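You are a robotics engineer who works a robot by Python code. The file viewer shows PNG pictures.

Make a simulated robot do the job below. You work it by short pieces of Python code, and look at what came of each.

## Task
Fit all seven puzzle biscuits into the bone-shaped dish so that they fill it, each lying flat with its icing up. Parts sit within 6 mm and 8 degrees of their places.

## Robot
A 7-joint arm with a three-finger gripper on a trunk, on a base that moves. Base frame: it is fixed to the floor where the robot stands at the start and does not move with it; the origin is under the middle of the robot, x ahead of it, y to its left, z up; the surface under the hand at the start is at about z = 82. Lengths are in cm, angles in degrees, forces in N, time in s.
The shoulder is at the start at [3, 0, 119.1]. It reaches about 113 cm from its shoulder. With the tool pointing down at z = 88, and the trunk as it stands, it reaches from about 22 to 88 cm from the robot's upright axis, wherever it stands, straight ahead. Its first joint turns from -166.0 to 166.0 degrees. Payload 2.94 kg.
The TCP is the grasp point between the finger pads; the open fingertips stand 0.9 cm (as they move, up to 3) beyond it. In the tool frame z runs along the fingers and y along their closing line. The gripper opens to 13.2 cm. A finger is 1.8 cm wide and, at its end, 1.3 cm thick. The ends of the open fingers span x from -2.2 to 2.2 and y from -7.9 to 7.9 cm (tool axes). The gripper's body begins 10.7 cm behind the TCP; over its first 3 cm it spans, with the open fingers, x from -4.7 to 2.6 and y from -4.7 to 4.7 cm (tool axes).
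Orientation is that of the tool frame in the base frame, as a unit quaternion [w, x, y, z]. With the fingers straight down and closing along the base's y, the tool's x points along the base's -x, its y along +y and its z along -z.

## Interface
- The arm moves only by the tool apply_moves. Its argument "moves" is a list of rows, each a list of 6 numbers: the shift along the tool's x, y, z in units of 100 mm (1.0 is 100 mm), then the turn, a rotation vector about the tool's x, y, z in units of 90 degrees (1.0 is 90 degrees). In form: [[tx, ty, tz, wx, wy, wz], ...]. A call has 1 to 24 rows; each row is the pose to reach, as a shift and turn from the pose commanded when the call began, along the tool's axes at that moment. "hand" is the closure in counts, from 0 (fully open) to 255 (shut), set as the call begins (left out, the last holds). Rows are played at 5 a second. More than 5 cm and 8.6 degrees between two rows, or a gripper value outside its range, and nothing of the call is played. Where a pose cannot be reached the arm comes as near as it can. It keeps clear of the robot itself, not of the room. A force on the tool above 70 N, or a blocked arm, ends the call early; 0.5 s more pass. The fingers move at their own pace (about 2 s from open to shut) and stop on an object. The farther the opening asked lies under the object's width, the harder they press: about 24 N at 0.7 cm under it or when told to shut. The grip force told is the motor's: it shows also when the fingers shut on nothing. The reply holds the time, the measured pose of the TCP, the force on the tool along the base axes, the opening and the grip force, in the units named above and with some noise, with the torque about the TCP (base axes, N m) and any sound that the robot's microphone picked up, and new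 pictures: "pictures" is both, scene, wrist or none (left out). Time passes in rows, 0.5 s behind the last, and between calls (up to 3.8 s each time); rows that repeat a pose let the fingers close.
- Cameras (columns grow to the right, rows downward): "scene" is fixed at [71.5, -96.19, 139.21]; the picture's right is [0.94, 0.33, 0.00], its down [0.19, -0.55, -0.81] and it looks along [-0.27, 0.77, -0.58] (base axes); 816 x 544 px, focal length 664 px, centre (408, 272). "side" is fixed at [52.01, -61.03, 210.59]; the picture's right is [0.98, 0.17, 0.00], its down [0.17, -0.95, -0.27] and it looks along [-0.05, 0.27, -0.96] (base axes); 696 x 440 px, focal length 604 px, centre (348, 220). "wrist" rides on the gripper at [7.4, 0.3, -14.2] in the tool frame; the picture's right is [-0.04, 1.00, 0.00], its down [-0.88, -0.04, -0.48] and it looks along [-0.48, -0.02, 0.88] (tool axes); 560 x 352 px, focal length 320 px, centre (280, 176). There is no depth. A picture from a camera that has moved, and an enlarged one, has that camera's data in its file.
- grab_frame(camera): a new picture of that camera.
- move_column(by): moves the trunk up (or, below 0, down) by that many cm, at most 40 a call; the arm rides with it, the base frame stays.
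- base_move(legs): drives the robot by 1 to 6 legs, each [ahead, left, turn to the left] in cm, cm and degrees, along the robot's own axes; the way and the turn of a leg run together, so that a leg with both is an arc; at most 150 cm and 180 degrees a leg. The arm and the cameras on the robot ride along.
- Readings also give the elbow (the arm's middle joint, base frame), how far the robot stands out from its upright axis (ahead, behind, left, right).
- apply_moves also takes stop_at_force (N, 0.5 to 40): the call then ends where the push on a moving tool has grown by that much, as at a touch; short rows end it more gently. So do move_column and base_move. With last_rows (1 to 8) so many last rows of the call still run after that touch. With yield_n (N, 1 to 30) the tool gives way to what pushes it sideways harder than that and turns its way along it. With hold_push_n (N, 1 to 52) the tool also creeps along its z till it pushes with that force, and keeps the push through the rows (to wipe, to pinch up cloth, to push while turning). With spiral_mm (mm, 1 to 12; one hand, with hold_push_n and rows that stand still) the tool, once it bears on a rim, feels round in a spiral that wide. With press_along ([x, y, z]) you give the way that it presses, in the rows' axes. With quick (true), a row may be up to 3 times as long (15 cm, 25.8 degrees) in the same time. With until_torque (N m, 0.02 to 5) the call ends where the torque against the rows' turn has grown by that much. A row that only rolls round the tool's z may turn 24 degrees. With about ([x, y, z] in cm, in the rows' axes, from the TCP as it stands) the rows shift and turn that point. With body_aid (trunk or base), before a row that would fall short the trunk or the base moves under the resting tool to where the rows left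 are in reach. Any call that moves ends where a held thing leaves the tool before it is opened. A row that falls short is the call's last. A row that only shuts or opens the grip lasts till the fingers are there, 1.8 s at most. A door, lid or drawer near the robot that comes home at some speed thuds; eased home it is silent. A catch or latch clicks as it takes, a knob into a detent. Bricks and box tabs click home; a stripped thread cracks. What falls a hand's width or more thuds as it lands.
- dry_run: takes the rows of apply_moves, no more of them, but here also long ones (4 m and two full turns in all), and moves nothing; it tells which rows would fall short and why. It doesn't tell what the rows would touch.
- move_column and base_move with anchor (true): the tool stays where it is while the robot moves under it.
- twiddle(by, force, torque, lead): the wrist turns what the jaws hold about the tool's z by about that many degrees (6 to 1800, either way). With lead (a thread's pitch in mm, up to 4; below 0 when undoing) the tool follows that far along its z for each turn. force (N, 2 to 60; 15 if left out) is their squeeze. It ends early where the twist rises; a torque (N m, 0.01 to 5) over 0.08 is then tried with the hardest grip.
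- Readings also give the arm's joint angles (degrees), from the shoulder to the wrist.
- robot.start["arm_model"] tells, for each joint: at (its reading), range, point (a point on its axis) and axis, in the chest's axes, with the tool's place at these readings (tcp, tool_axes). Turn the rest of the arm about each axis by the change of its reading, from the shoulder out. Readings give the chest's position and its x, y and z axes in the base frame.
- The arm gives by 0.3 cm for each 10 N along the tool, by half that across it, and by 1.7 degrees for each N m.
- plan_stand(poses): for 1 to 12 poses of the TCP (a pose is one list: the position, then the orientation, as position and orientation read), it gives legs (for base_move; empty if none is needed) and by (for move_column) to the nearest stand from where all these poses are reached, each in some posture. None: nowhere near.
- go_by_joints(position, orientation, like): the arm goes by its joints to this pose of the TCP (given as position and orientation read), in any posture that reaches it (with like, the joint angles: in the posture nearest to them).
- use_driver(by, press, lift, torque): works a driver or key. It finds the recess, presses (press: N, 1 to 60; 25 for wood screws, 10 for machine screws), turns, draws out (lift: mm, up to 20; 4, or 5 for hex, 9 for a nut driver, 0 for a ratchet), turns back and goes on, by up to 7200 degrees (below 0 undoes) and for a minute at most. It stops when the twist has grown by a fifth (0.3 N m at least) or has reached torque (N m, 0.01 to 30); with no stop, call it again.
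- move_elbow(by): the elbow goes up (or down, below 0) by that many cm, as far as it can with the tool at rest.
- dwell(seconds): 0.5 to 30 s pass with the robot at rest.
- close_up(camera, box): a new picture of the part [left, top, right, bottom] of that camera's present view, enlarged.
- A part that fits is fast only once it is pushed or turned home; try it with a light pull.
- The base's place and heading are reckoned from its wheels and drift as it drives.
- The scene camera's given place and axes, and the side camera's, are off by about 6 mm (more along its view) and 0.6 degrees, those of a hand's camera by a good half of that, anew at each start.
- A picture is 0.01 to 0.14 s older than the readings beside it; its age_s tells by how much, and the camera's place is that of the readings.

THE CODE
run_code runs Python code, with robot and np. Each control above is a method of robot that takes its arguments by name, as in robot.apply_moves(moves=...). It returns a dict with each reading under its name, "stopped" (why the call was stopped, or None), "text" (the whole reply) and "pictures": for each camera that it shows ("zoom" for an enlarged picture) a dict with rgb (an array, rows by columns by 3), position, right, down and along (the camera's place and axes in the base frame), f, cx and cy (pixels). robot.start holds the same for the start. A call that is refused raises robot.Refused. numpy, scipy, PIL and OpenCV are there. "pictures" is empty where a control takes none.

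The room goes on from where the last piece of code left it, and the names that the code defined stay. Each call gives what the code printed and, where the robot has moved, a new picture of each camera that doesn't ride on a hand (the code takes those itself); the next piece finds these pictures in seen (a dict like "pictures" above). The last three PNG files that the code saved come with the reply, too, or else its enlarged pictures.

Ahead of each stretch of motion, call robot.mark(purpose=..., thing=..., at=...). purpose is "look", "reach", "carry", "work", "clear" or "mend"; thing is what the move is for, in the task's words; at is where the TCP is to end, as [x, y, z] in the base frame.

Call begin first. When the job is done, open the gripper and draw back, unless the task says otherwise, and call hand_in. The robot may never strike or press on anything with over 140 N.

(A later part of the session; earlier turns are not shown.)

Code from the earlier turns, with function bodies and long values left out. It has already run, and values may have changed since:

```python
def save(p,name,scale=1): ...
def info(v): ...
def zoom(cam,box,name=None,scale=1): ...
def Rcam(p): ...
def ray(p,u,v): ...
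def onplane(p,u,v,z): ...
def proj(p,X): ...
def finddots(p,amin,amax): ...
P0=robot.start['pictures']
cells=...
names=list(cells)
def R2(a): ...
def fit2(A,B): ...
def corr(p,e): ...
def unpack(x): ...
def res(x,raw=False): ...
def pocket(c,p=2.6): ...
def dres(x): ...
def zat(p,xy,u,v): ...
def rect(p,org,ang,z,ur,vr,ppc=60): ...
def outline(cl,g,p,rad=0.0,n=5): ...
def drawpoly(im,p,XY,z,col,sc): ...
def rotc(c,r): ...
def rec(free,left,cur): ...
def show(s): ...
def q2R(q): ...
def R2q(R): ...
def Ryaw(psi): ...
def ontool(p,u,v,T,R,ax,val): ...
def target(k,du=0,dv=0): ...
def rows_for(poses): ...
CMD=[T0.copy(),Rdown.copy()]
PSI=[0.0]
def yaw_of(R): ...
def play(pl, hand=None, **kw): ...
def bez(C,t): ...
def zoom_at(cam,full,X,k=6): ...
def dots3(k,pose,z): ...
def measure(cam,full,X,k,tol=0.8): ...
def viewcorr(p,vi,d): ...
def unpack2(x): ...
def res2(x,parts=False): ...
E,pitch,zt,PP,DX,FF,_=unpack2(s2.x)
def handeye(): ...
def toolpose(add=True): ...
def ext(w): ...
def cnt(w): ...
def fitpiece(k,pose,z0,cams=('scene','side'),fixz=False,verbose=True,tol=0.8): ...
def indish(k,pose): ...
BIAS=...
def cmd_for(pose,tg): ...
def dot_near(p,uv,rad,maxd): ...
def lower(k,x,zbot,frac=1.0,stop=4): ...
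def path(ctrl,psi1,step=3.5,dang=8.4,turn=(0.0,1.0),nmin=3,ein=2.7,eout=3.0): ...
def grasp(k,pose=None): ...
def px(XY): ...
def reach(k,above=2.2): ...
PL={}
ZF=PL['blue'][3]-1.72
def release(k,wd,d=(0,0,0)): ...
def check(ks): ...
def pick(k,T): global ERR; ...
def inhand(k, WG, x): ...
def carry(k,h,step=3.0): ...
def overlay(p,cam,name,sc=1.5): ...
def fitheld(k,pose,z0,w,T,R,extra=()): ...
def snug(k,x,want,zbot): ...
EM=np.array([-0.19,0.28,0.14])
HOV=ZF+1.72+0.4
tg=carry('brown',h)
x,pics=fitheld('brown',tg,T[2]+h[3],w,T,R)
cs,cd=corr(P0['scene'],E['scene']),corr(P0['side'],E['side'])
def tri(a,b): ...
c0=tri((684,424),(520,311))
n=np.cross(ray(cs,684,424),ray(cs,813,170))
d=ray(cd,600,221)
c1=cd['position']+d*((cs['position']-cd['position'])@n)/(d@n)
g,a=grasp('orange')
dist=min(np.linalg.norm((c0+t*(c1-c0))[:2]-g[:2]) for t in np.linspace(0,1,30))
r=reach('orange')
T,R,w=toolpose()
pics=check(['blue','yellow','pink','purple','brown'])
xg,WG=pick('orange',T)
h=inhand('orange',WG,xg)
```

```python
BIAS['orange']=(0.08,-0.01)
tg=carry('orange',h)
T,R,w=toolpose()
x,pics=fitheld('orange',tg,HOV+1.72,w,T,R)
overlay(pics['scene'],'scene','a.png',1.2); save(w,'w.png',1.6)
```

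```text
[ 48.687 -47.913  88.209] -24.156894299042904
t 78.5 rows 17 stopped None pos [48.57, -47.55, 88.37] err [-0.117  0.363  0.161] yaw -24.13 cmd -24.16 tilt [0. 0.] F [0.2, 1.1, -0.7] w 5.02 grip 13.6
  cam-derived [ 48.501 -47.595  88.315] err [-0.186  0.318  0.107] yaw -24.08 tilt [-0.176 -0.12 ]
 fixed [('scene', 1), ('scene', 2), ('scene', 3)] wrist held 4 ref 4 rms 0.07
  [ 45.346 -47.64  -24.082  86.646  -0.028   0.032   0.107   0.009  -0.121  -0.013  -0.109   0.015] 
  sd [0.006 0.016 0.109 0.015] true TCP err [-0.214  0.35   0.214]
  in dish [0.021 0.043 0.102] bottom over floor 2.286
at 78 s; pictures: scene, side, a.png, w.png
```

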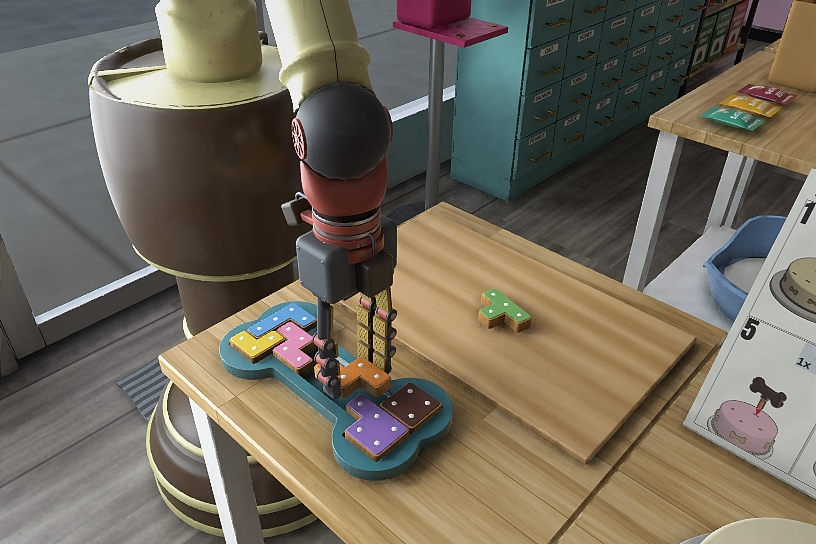

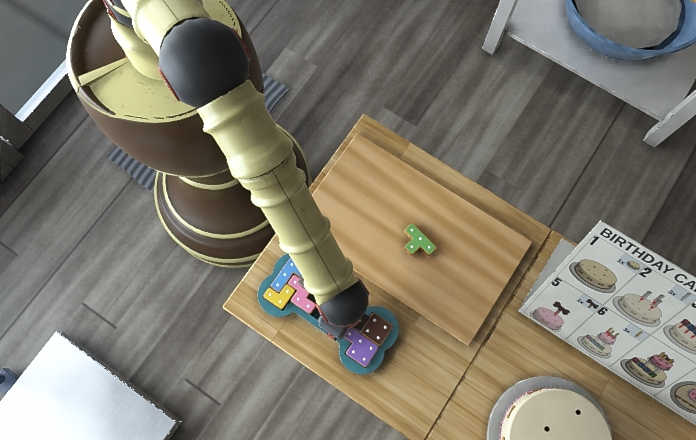

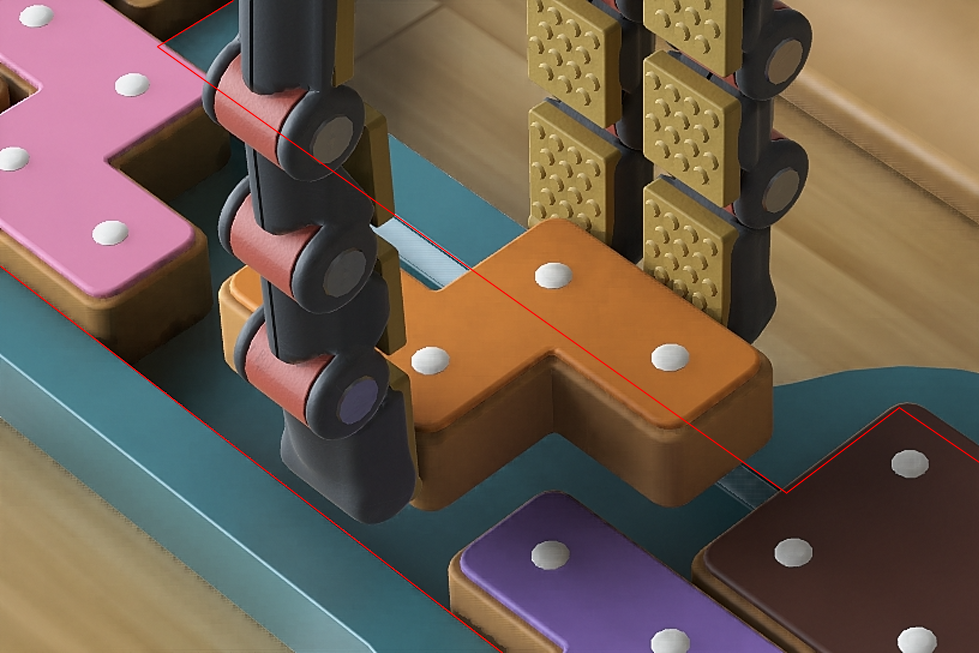

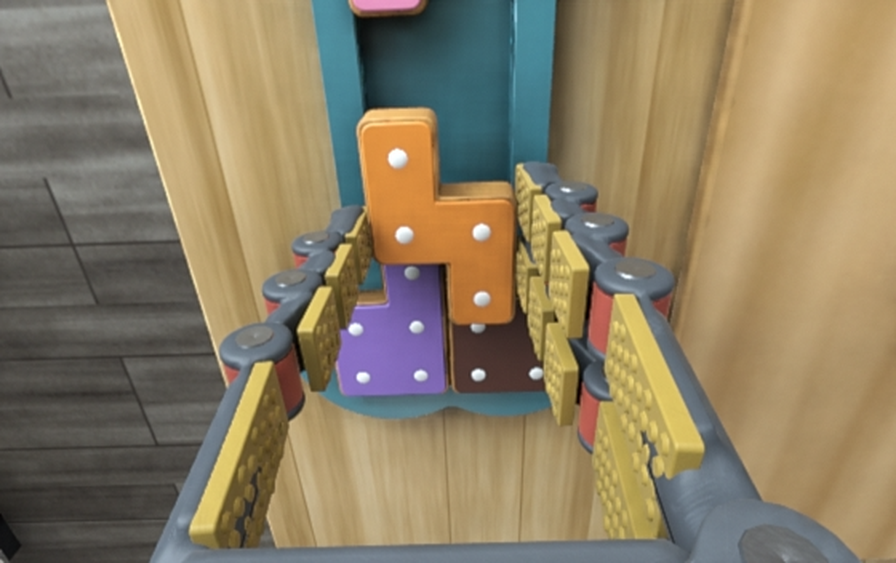

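```python
BIAS['orange']=(0.08,0.0)
r=lower('orange',x,ZF+0.42,stop=5)
T,R,w=toolpose()
x,pics=fitheld('orange',tg,T[2]+h[3],w,T,R)
overlay(pics['scene'],'scene','a.png',1.2); save(pics['wrist'],'w.png',1.6)
```

```text
t 80.8 rows 10 stopped None pos [48.62, -47.74, 86.71] err [-0.103  0.237  0.368] yaw -24.13 cmd -24.26 tilt [0. 0.] F [0.4, -0.7, -0.4] w 5.02 grip 13.9
  cam-derived [ 48.471 -47.582  86.674] err [-0.252  0.396  0.331] yaw -24.14 tilt [-0.1   -0.095]
 fixed [('scene', 1), ('scene', 2), ('scene', 3)] wrist held 4 ref 7 rms 0.08
  [ 45.375 -47.711 -24.127  84.884   0.035  -0.06   -0.009  -0.021  -0.012  -0.036  -0.133   0.06 ] 
  sd [0.004 0.01  0.097 0.009] true TCP err [-0.217  0.336  0.322]
  in dish [ 0.077 -0.011  0.057] bottom over floor 0.525
at 81 s; pictures: scene, side, a.png, w.png
```

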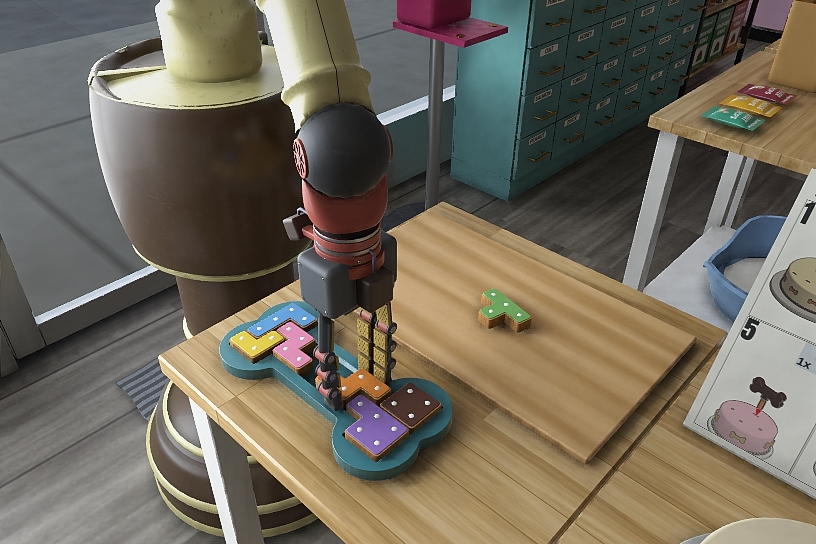

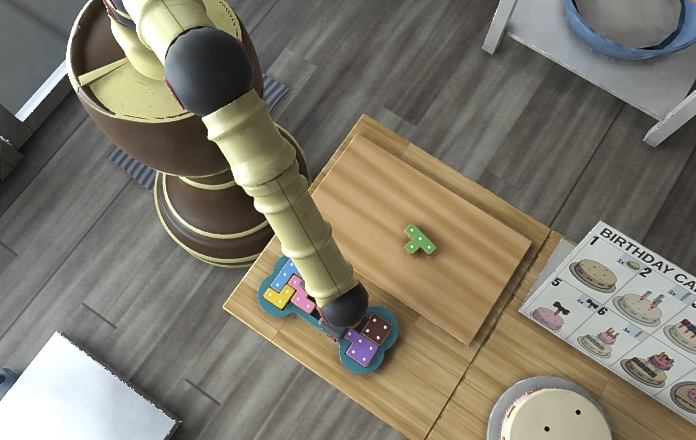

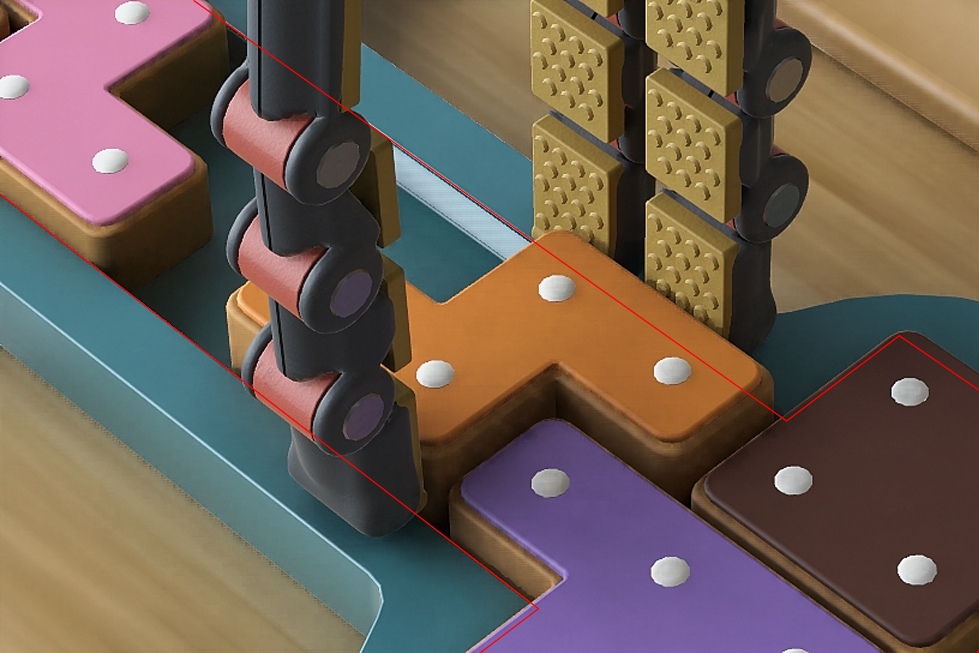

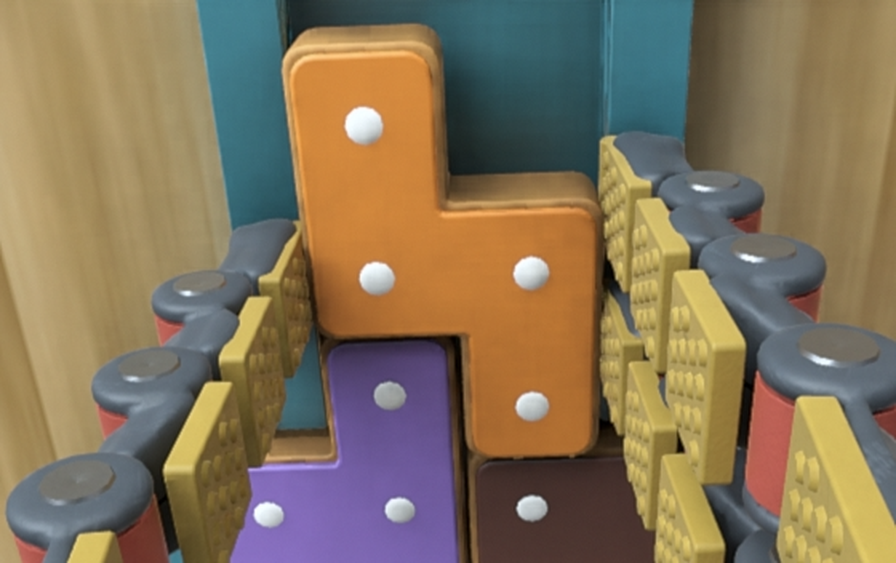

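```python
EM=np.array([-0.18,0.29,0.16]); ERR=EM.copy()
release('orange',5.9,(0.02,0,-0.13))
r=reach('green')
T,R,w=toolpose()
pics=check(['blue','yellow','pink','purple','brown','orange'])
overlay(pics['scene'],'scene','c.png',1.2)
assert r['stopped'] is None and np.linalg.norm(T-CMD[0]-EM)<0.45 and abs(PL['orange'][3]-1.72-ZF)<0.05
EM[2]=0.05
xg,WG=pick('green',T)
h=inhand('green',WG,xg)
```

```text
t 81.6 rows 2 stopped None pos [48.51, -47.8, 86.55] err [-0.231  0.186  0.338] yaw -24.13 cmd -24.26 tilt [0. 0.] F [-0.6, -0.2, 0.4] w 5.91 grip 0.0
t 84.3 rows 12 stopped None pos [60.71, -28.16, 88.92] err [-0.244  0.561  0.285] yaw -36.72 cmd -36.97 tilt [-0.145 -0.073] F [0.0, 0.7, -0.1] w 7.18 grip 0.0
  cam-derived [ 60.795 -28.299  88.901] err [-0.159  0.421  0.267] yaw -36.75 tilt [-0.188 -0.12 ]
blue 8 in dish [-0.14  -0.061  0.408] over floor 0.0
yellow 6 in dish [-0.17  -0.035  0.014] over floor -0.005
pink 8 in dish [ 0.007 -0.122  0.02 ] over floor -0.001
purple 10 in dish [ 0.061 -0.001  0.292] over floor 0.001
brown 8 in dish [ 0.115 -0.003 -0.222] over floor 0.001
orange 8 in dish [ 0.059 -0.021 -0.06 ] over floor -0.001
t 85.6 rows 5 stopped None pos [60.82, -28.57, 86.65] err [-0.145  0.251  0.218] yaw -36.72 cmd -36.97 tilt [-0.145 -0.073] F [-0.2, -0.3, 0.4] w 7.18 grip 0.0
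t 87.3 rows 1 stopped None pos [60.86, -28.59, 86.65] err [-0.105  0.231  0.218] yaw -36.72 cmd -36.97 tilt [-0.218  0.072] F [0.2, -0.5, 0.2] w 5.05 grip 13.6
  cam-derived [ 60.71  -28.539  86.725] err [-0.256  0.282  0.293] yaw -36.73 tilt [-0.235  0.122]
  scene [(0, 0.91, 0.06), (1, 0.91, 0.06), (2, 0.93, 0.06), (3, 0.93, 0.06)]
  side [(2, 1.06, 0.09)]
  green [ 59.48  -25.937 -36.731  84.667] sd [0.005 0.007 0.097 0.003] n 5 rms px 0.15
[[  0.    300.295  82.511   1.1     0.1  ]
 [  1.    300.97  176.372   1.09    0.11 ]
 [  2.    301.855 258.061   1.08    0.1  ]
 [  3.    206.837 179.56    1.11    0.1  ]]
TCP in biscuit frame [ 2.617 -1.326] wanted [np.float64(2.5966329216163664), np.float64(-1.2983164608081832)] moved [-0.    -0.105  0.237]
 in hand [-2.554  1.247  0.019 -2.013] rms 0.13 TCP in biscuit frame [ 2.554 -1.248]
at 87 s; pictures: scene, side, c.png, a.png, w.png
```

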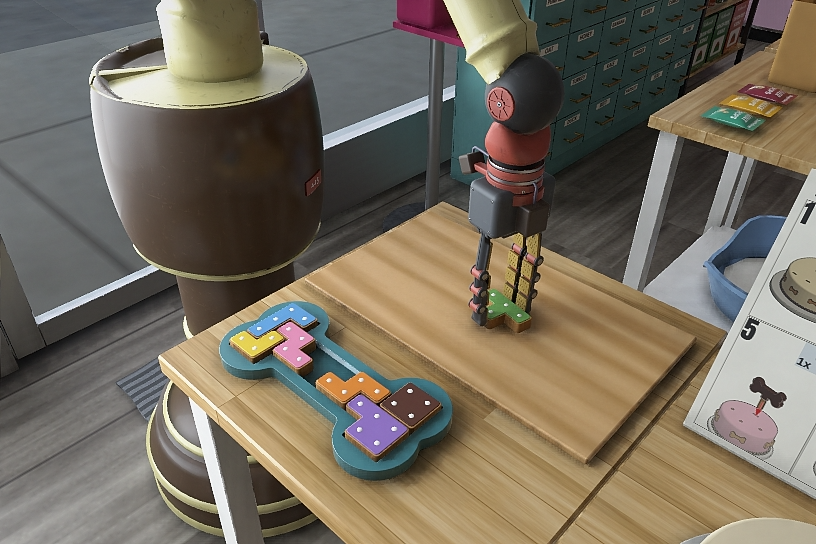

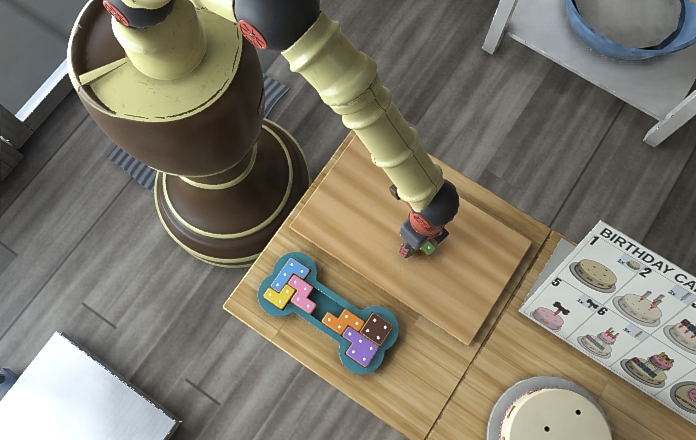

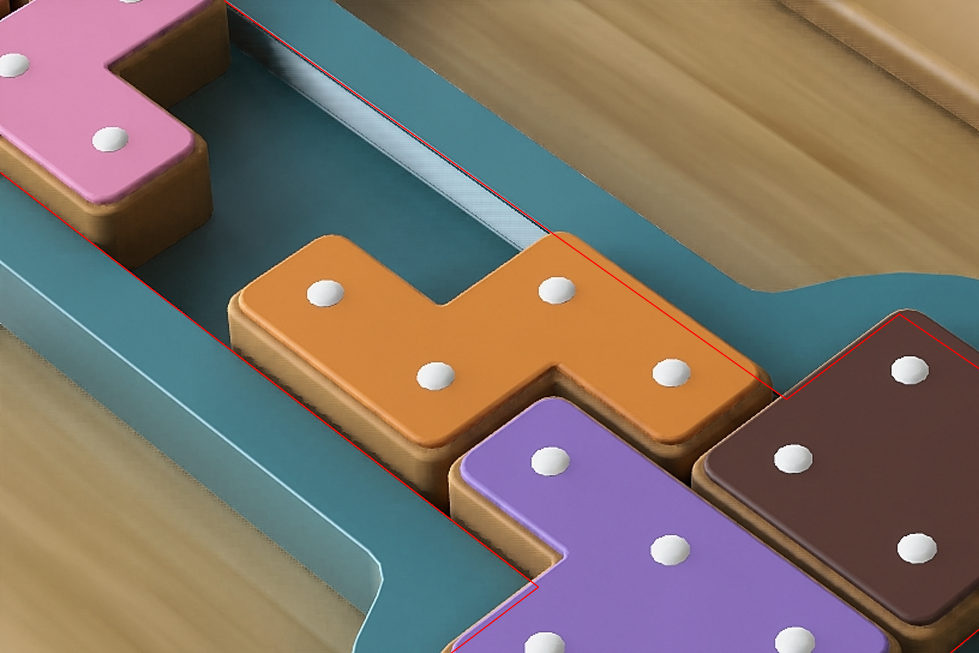

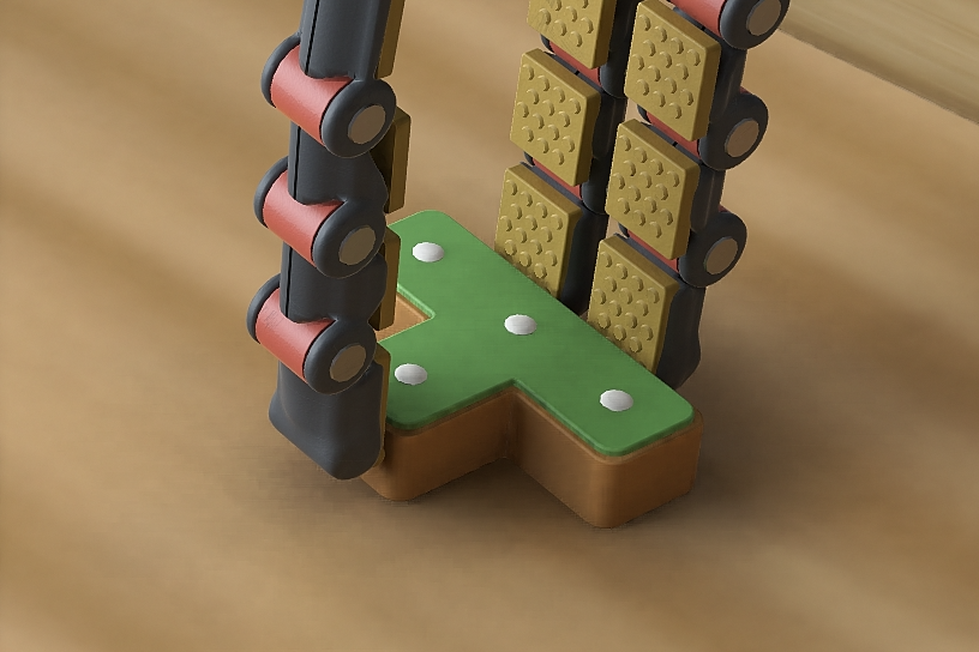

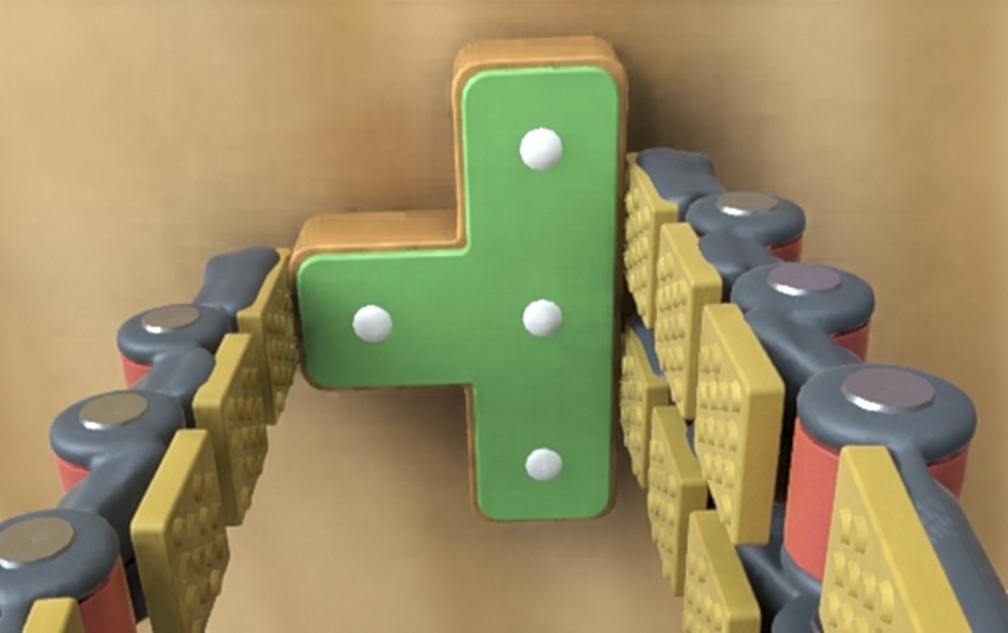

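```python
EM=np.array([-0.18,0.29,0.2]); ERR=EM.copy()
BIAS['green']=(0.033,0.0)
tg=carry('green',h)
T,R,w=toolpose()
x,pics=fitheld('green',tg,HOV+1.72,w,T,R)
overlay(pics['scene'],'scene','a.png',1.2); save(w,'w.png',1.6)
```

```text
[ 43.664 -45.658  88.245] -24.203197671410692
t 90.4 rows 14 stopped None pos [43.37, -45.27, 88.38] err [-0.294  0.388  0.135] yaw -24.24 cmd -24.2 tilt [-0.2   0.16] F [-0.1, 0.5, -0.4] w 5.05 grip 14.1
  cam-derived [ 43.238 -45.371  88.404] err [-0.426  0.287  0.16 ] yaw -24.2 tilt [-0.081  0.074]
 fixed [('scene', 0), ('scene', 1), ('scene', 2), ('scene', 3)] wrist held 4 ref 15 rms 0.14
  [ 41.527 -43.055 -24.235  86.376   0.102   0.129  -0.019  -0.007  -0.17   -0.137   0.024   0.109] 
  sd [0.004 0.006 0.075 0.006] true TCP err [-0.323  0.417  0.141]
  in dish [-0.147  0.058 -0.05 ] bottom over floor 2.017
at 90 s; pictures: scene, side, a.png, w.png
```

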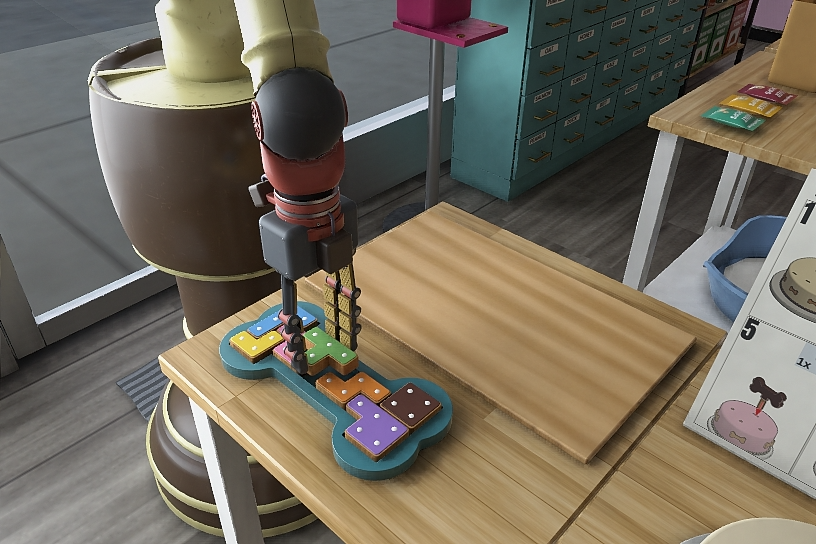

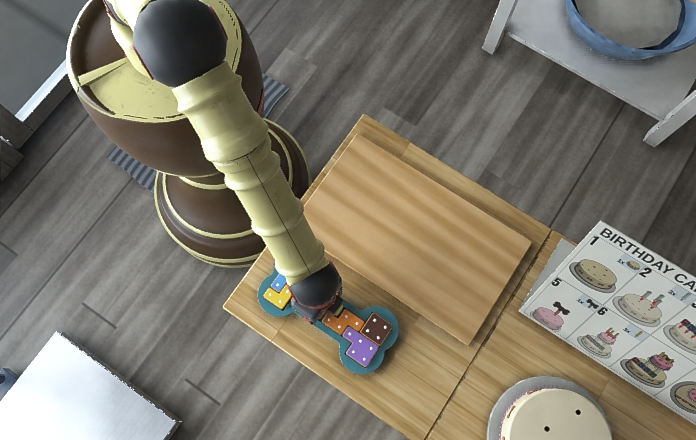

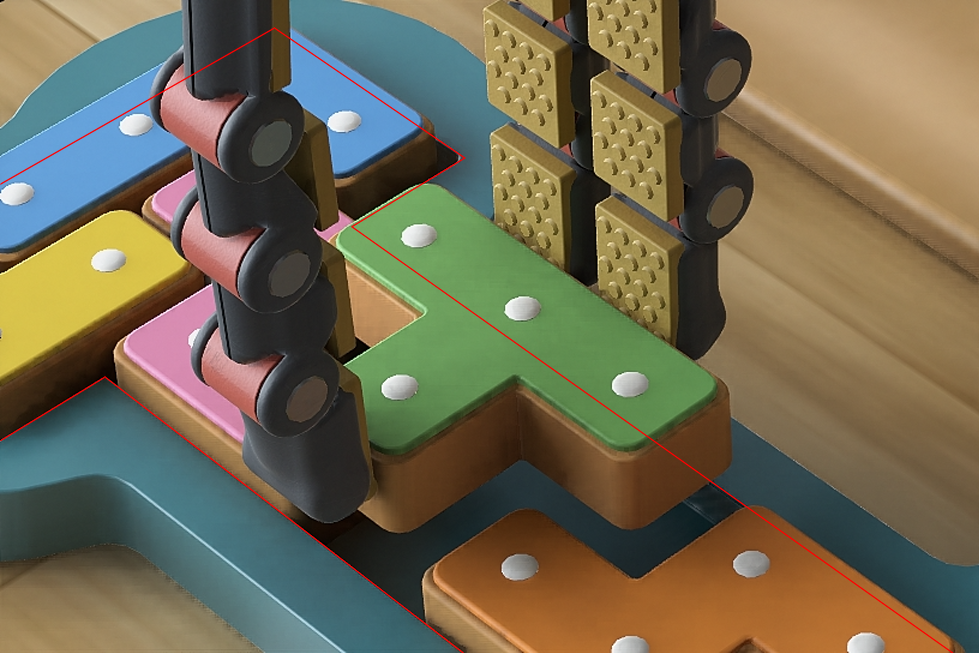

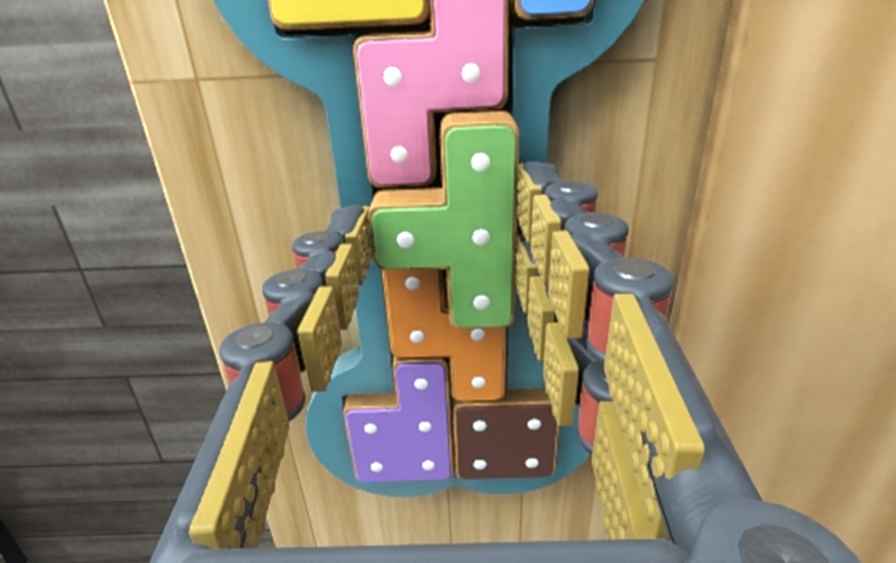

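```python
BIAS['green']=(-0.005,0.01)
r=lower('green',x,ZF+0.18,stop=5)
T,R,w=toolpose()
x,pics=fitheld('green',tg,T[2]+h[3],w,T,R)
overlay(pics['scene'],'scene','a.png',1.2); save(pics['wrist'],'w.png',1.6)
```

```text
t 92.7 rows 10 stopped None pos [43.65, -45.5, 86.66] err [-0.124  0.26   0.252] yaw -24.24 cmd -24.15 tilt [-0.2   0.16] F [-0.2, -0.2, 0.0] w 5.05 grip 13.9
  cam-derived [ 43.524 -45.543  86.578] err [-0.25   0.217  0.171] yaw -24.32 tilt [-0.088  0.042]
 fixed [('scene', 0), ('scene', 1), ('scene', 2), ('scene', 3)] wrist held 4 ref 16 rms 0.09
  [ 41.76  -43.232 -24.252  84.628   0.051   0.126   0.068   0.012  -0.155  -0.022   0.061   0.134] 
  sd [0.004 0.005 0.075 0.005] true TCP err [-0.199  0.344  0.238]
  in dish [ 0.138 -0.008 -0.067] bottom over floor 0.268
at 93 s; pictures: scene, side, a.png, w.png
```

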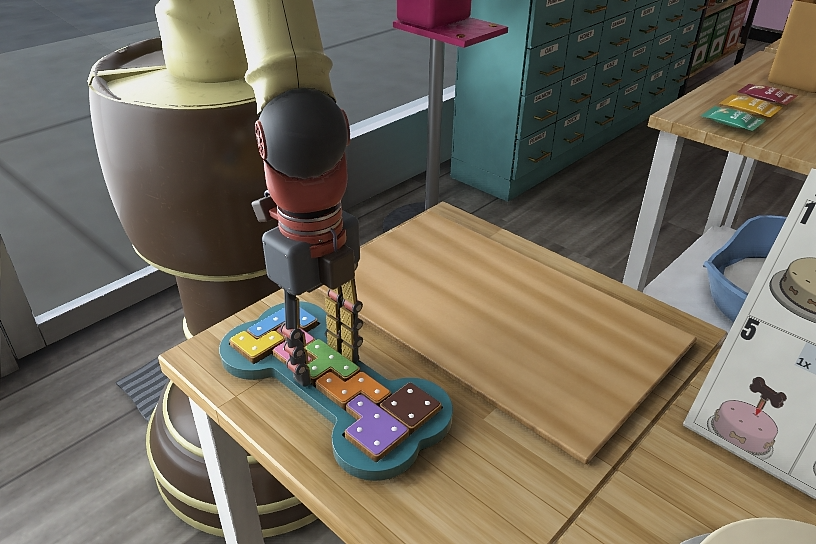

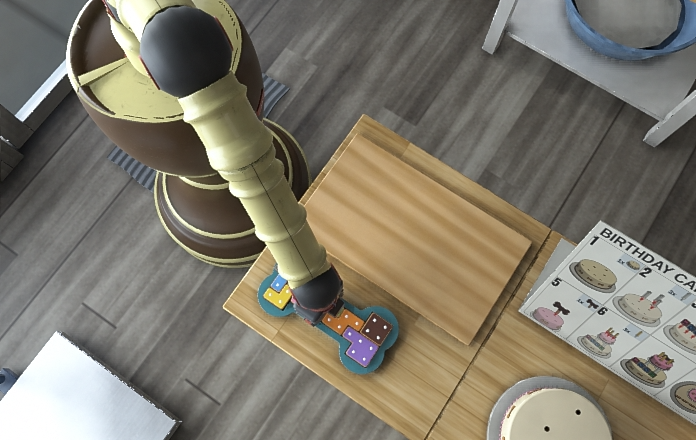

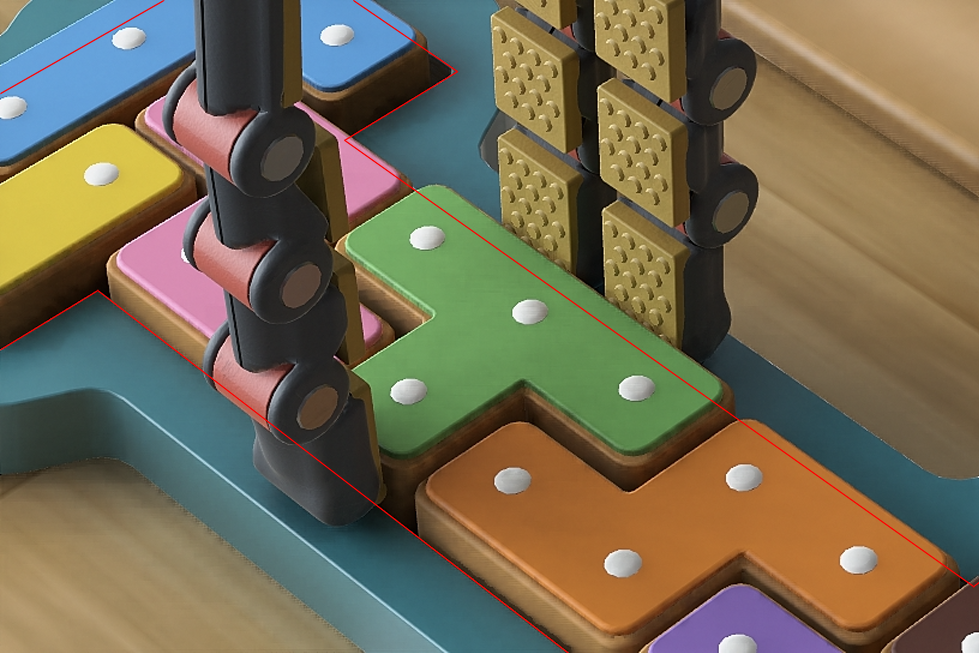

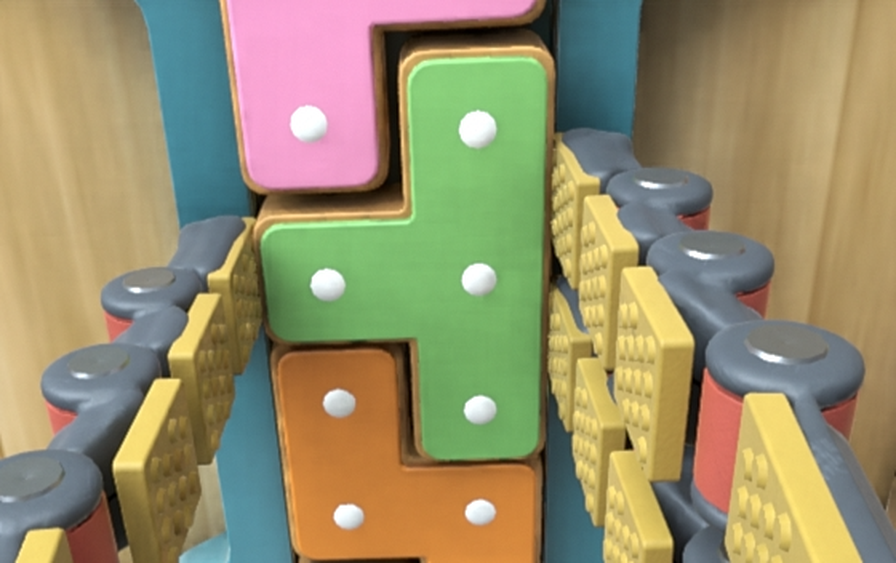

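```python
release('green',5.9,(-0.06,0,-0.1))
goal=np.array([48.,-28.,105.])
robot.mark(purpose='clear',thing='bone-shaped dish',at=(goal+EM).tolist())
r=play(path([CMD[0]+[0,0,9],CMD[0]+[0,0,14],goal],PSI[0],step=3.2),hand=0)
pics=check(names)
for k in names:
    x,pics,O=fitpiece(k,PL[k][:3],PL[k][3],verbose=False); zs=[]
    for i in range(len(cells[k])):
        A=np.zeros((3,3));B=np.zeros(3);n=0
        for c,j,u,v,_ in O:
            if j==i: d=ray(c,u,v);M=np.eye(3)-np.outer(d,d);A+=M;B+=M@c['position'];n+=1
        if n==2: zs.append(np.linalg.solve(A,B)[2])
    print(k,'dot heights',np.array(zs))
overlay(zoom('scene',[195,290,480,485]),'scene','a.png',1.4); zoom('side',[245,240,415,385],'b.png',1.6);
```

```text
t 93.7 rows 2 stopped None pos [43.56, -45.43, 86.57] err [-0.159  0.305  0.262] yaw -24.24 cmd -24.15 tilt [-0.176  0.272] F [-0.2, 0.7, 0.1] w 5.9 grip 0.1
t 96.6 rows 12 stopped None pos [48.11, -27.6, 105.17] err [0.11 0.4  0.17] yaw -24.24 cmd -24.15 tilt [-0.112  0.024] F [0.3, 0.5, 0.5] w 13.17 grip 0.0
brown 8 in dish [ 0.115 -0.003 -0.222] over floor 0.001
blue 8 in dish [-0.14  -0.061  0.4  ] over floor -0.0
purple 10 in dish [ 0.062 -0.     0.293] over floor 0.0
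yellow 6 in dish [-0.17  -0.035  0.007] over floor -0.005
green 8 in dish [ 0.084  0.068 -0.196] over floor -0.002
orange 8 in dish [ 0.059 -0.021 -0.063] over floor -0.002
pink 8 in dish [ 0.007 -0.122  0.03 ] over floor -0.001
brown dot heights [84.359 84.36  84.361 84.36 ]
blue dot heights [84.356 84.36  84.36  84.361]
purple dot heights [84.36  84.355 84.361 84.359 84.36 ]
yellow dot heights [84.355 84.354 84.355]
green dot heights [84.358 84.359 84.358 84.357]
orange dot heights [84.361 84.356 84.355 84.358]
pink dot heights [84.363 84.36  84.357 84.355]
at 97 s; pictures: scene, side, a.png, b.png
```

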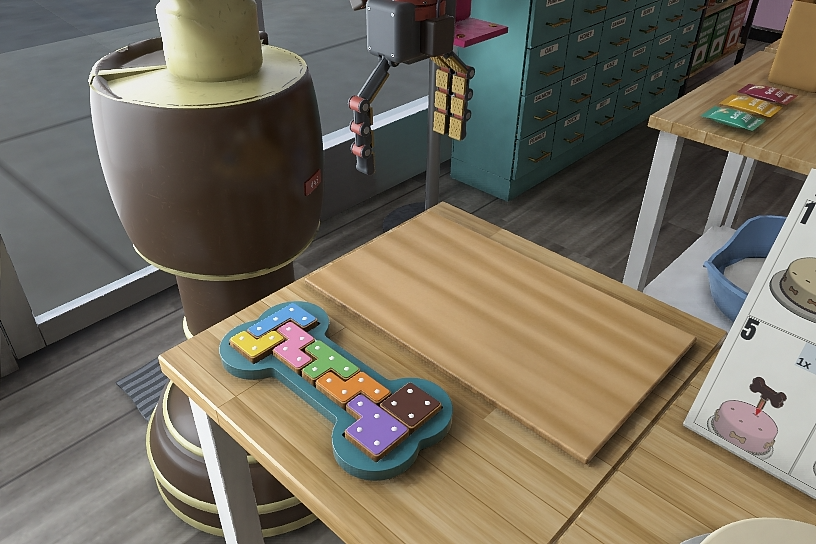

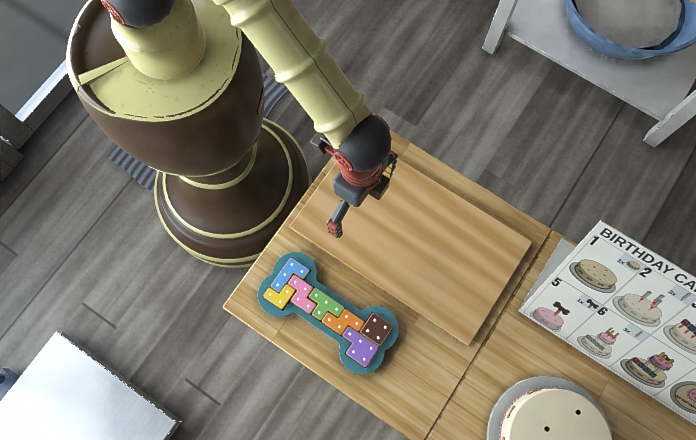

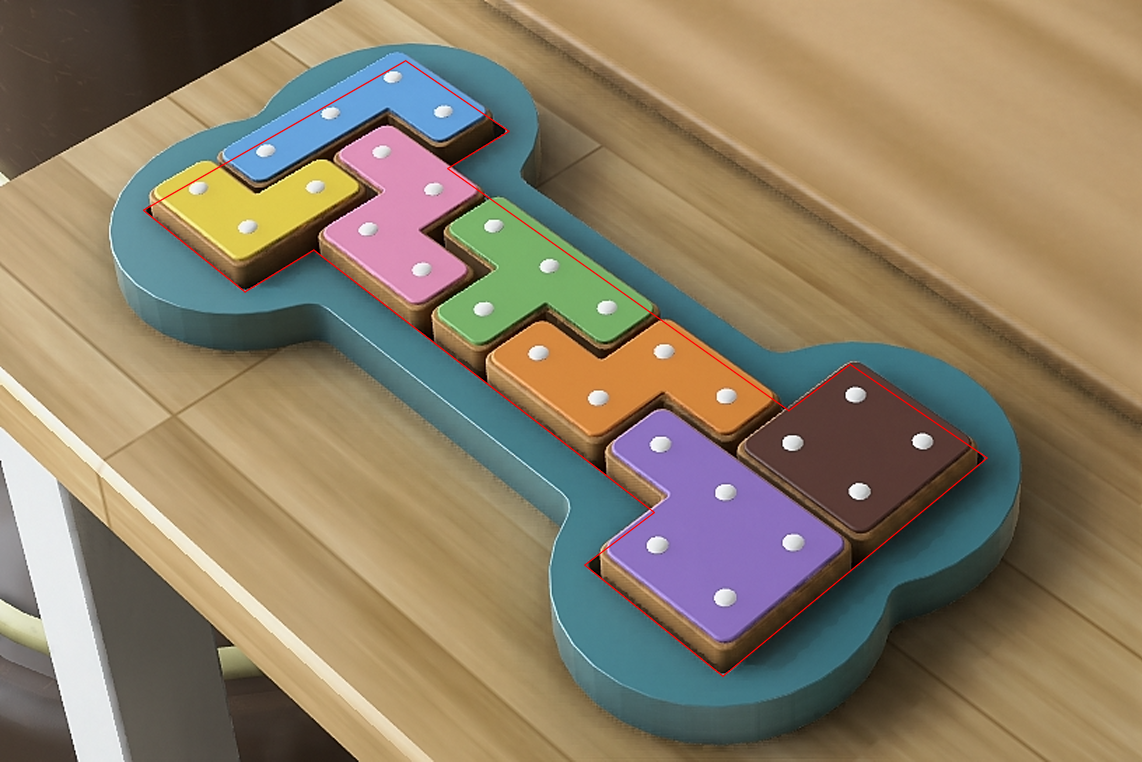

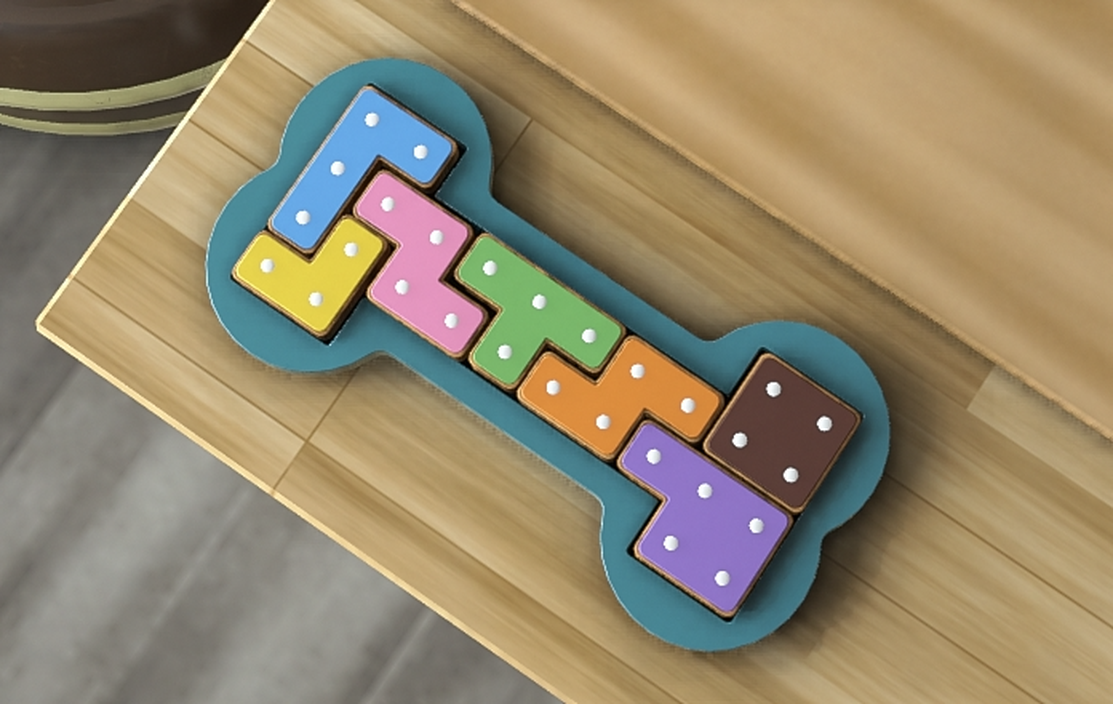

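Request:
hand_in()

```text
Handed in.
```

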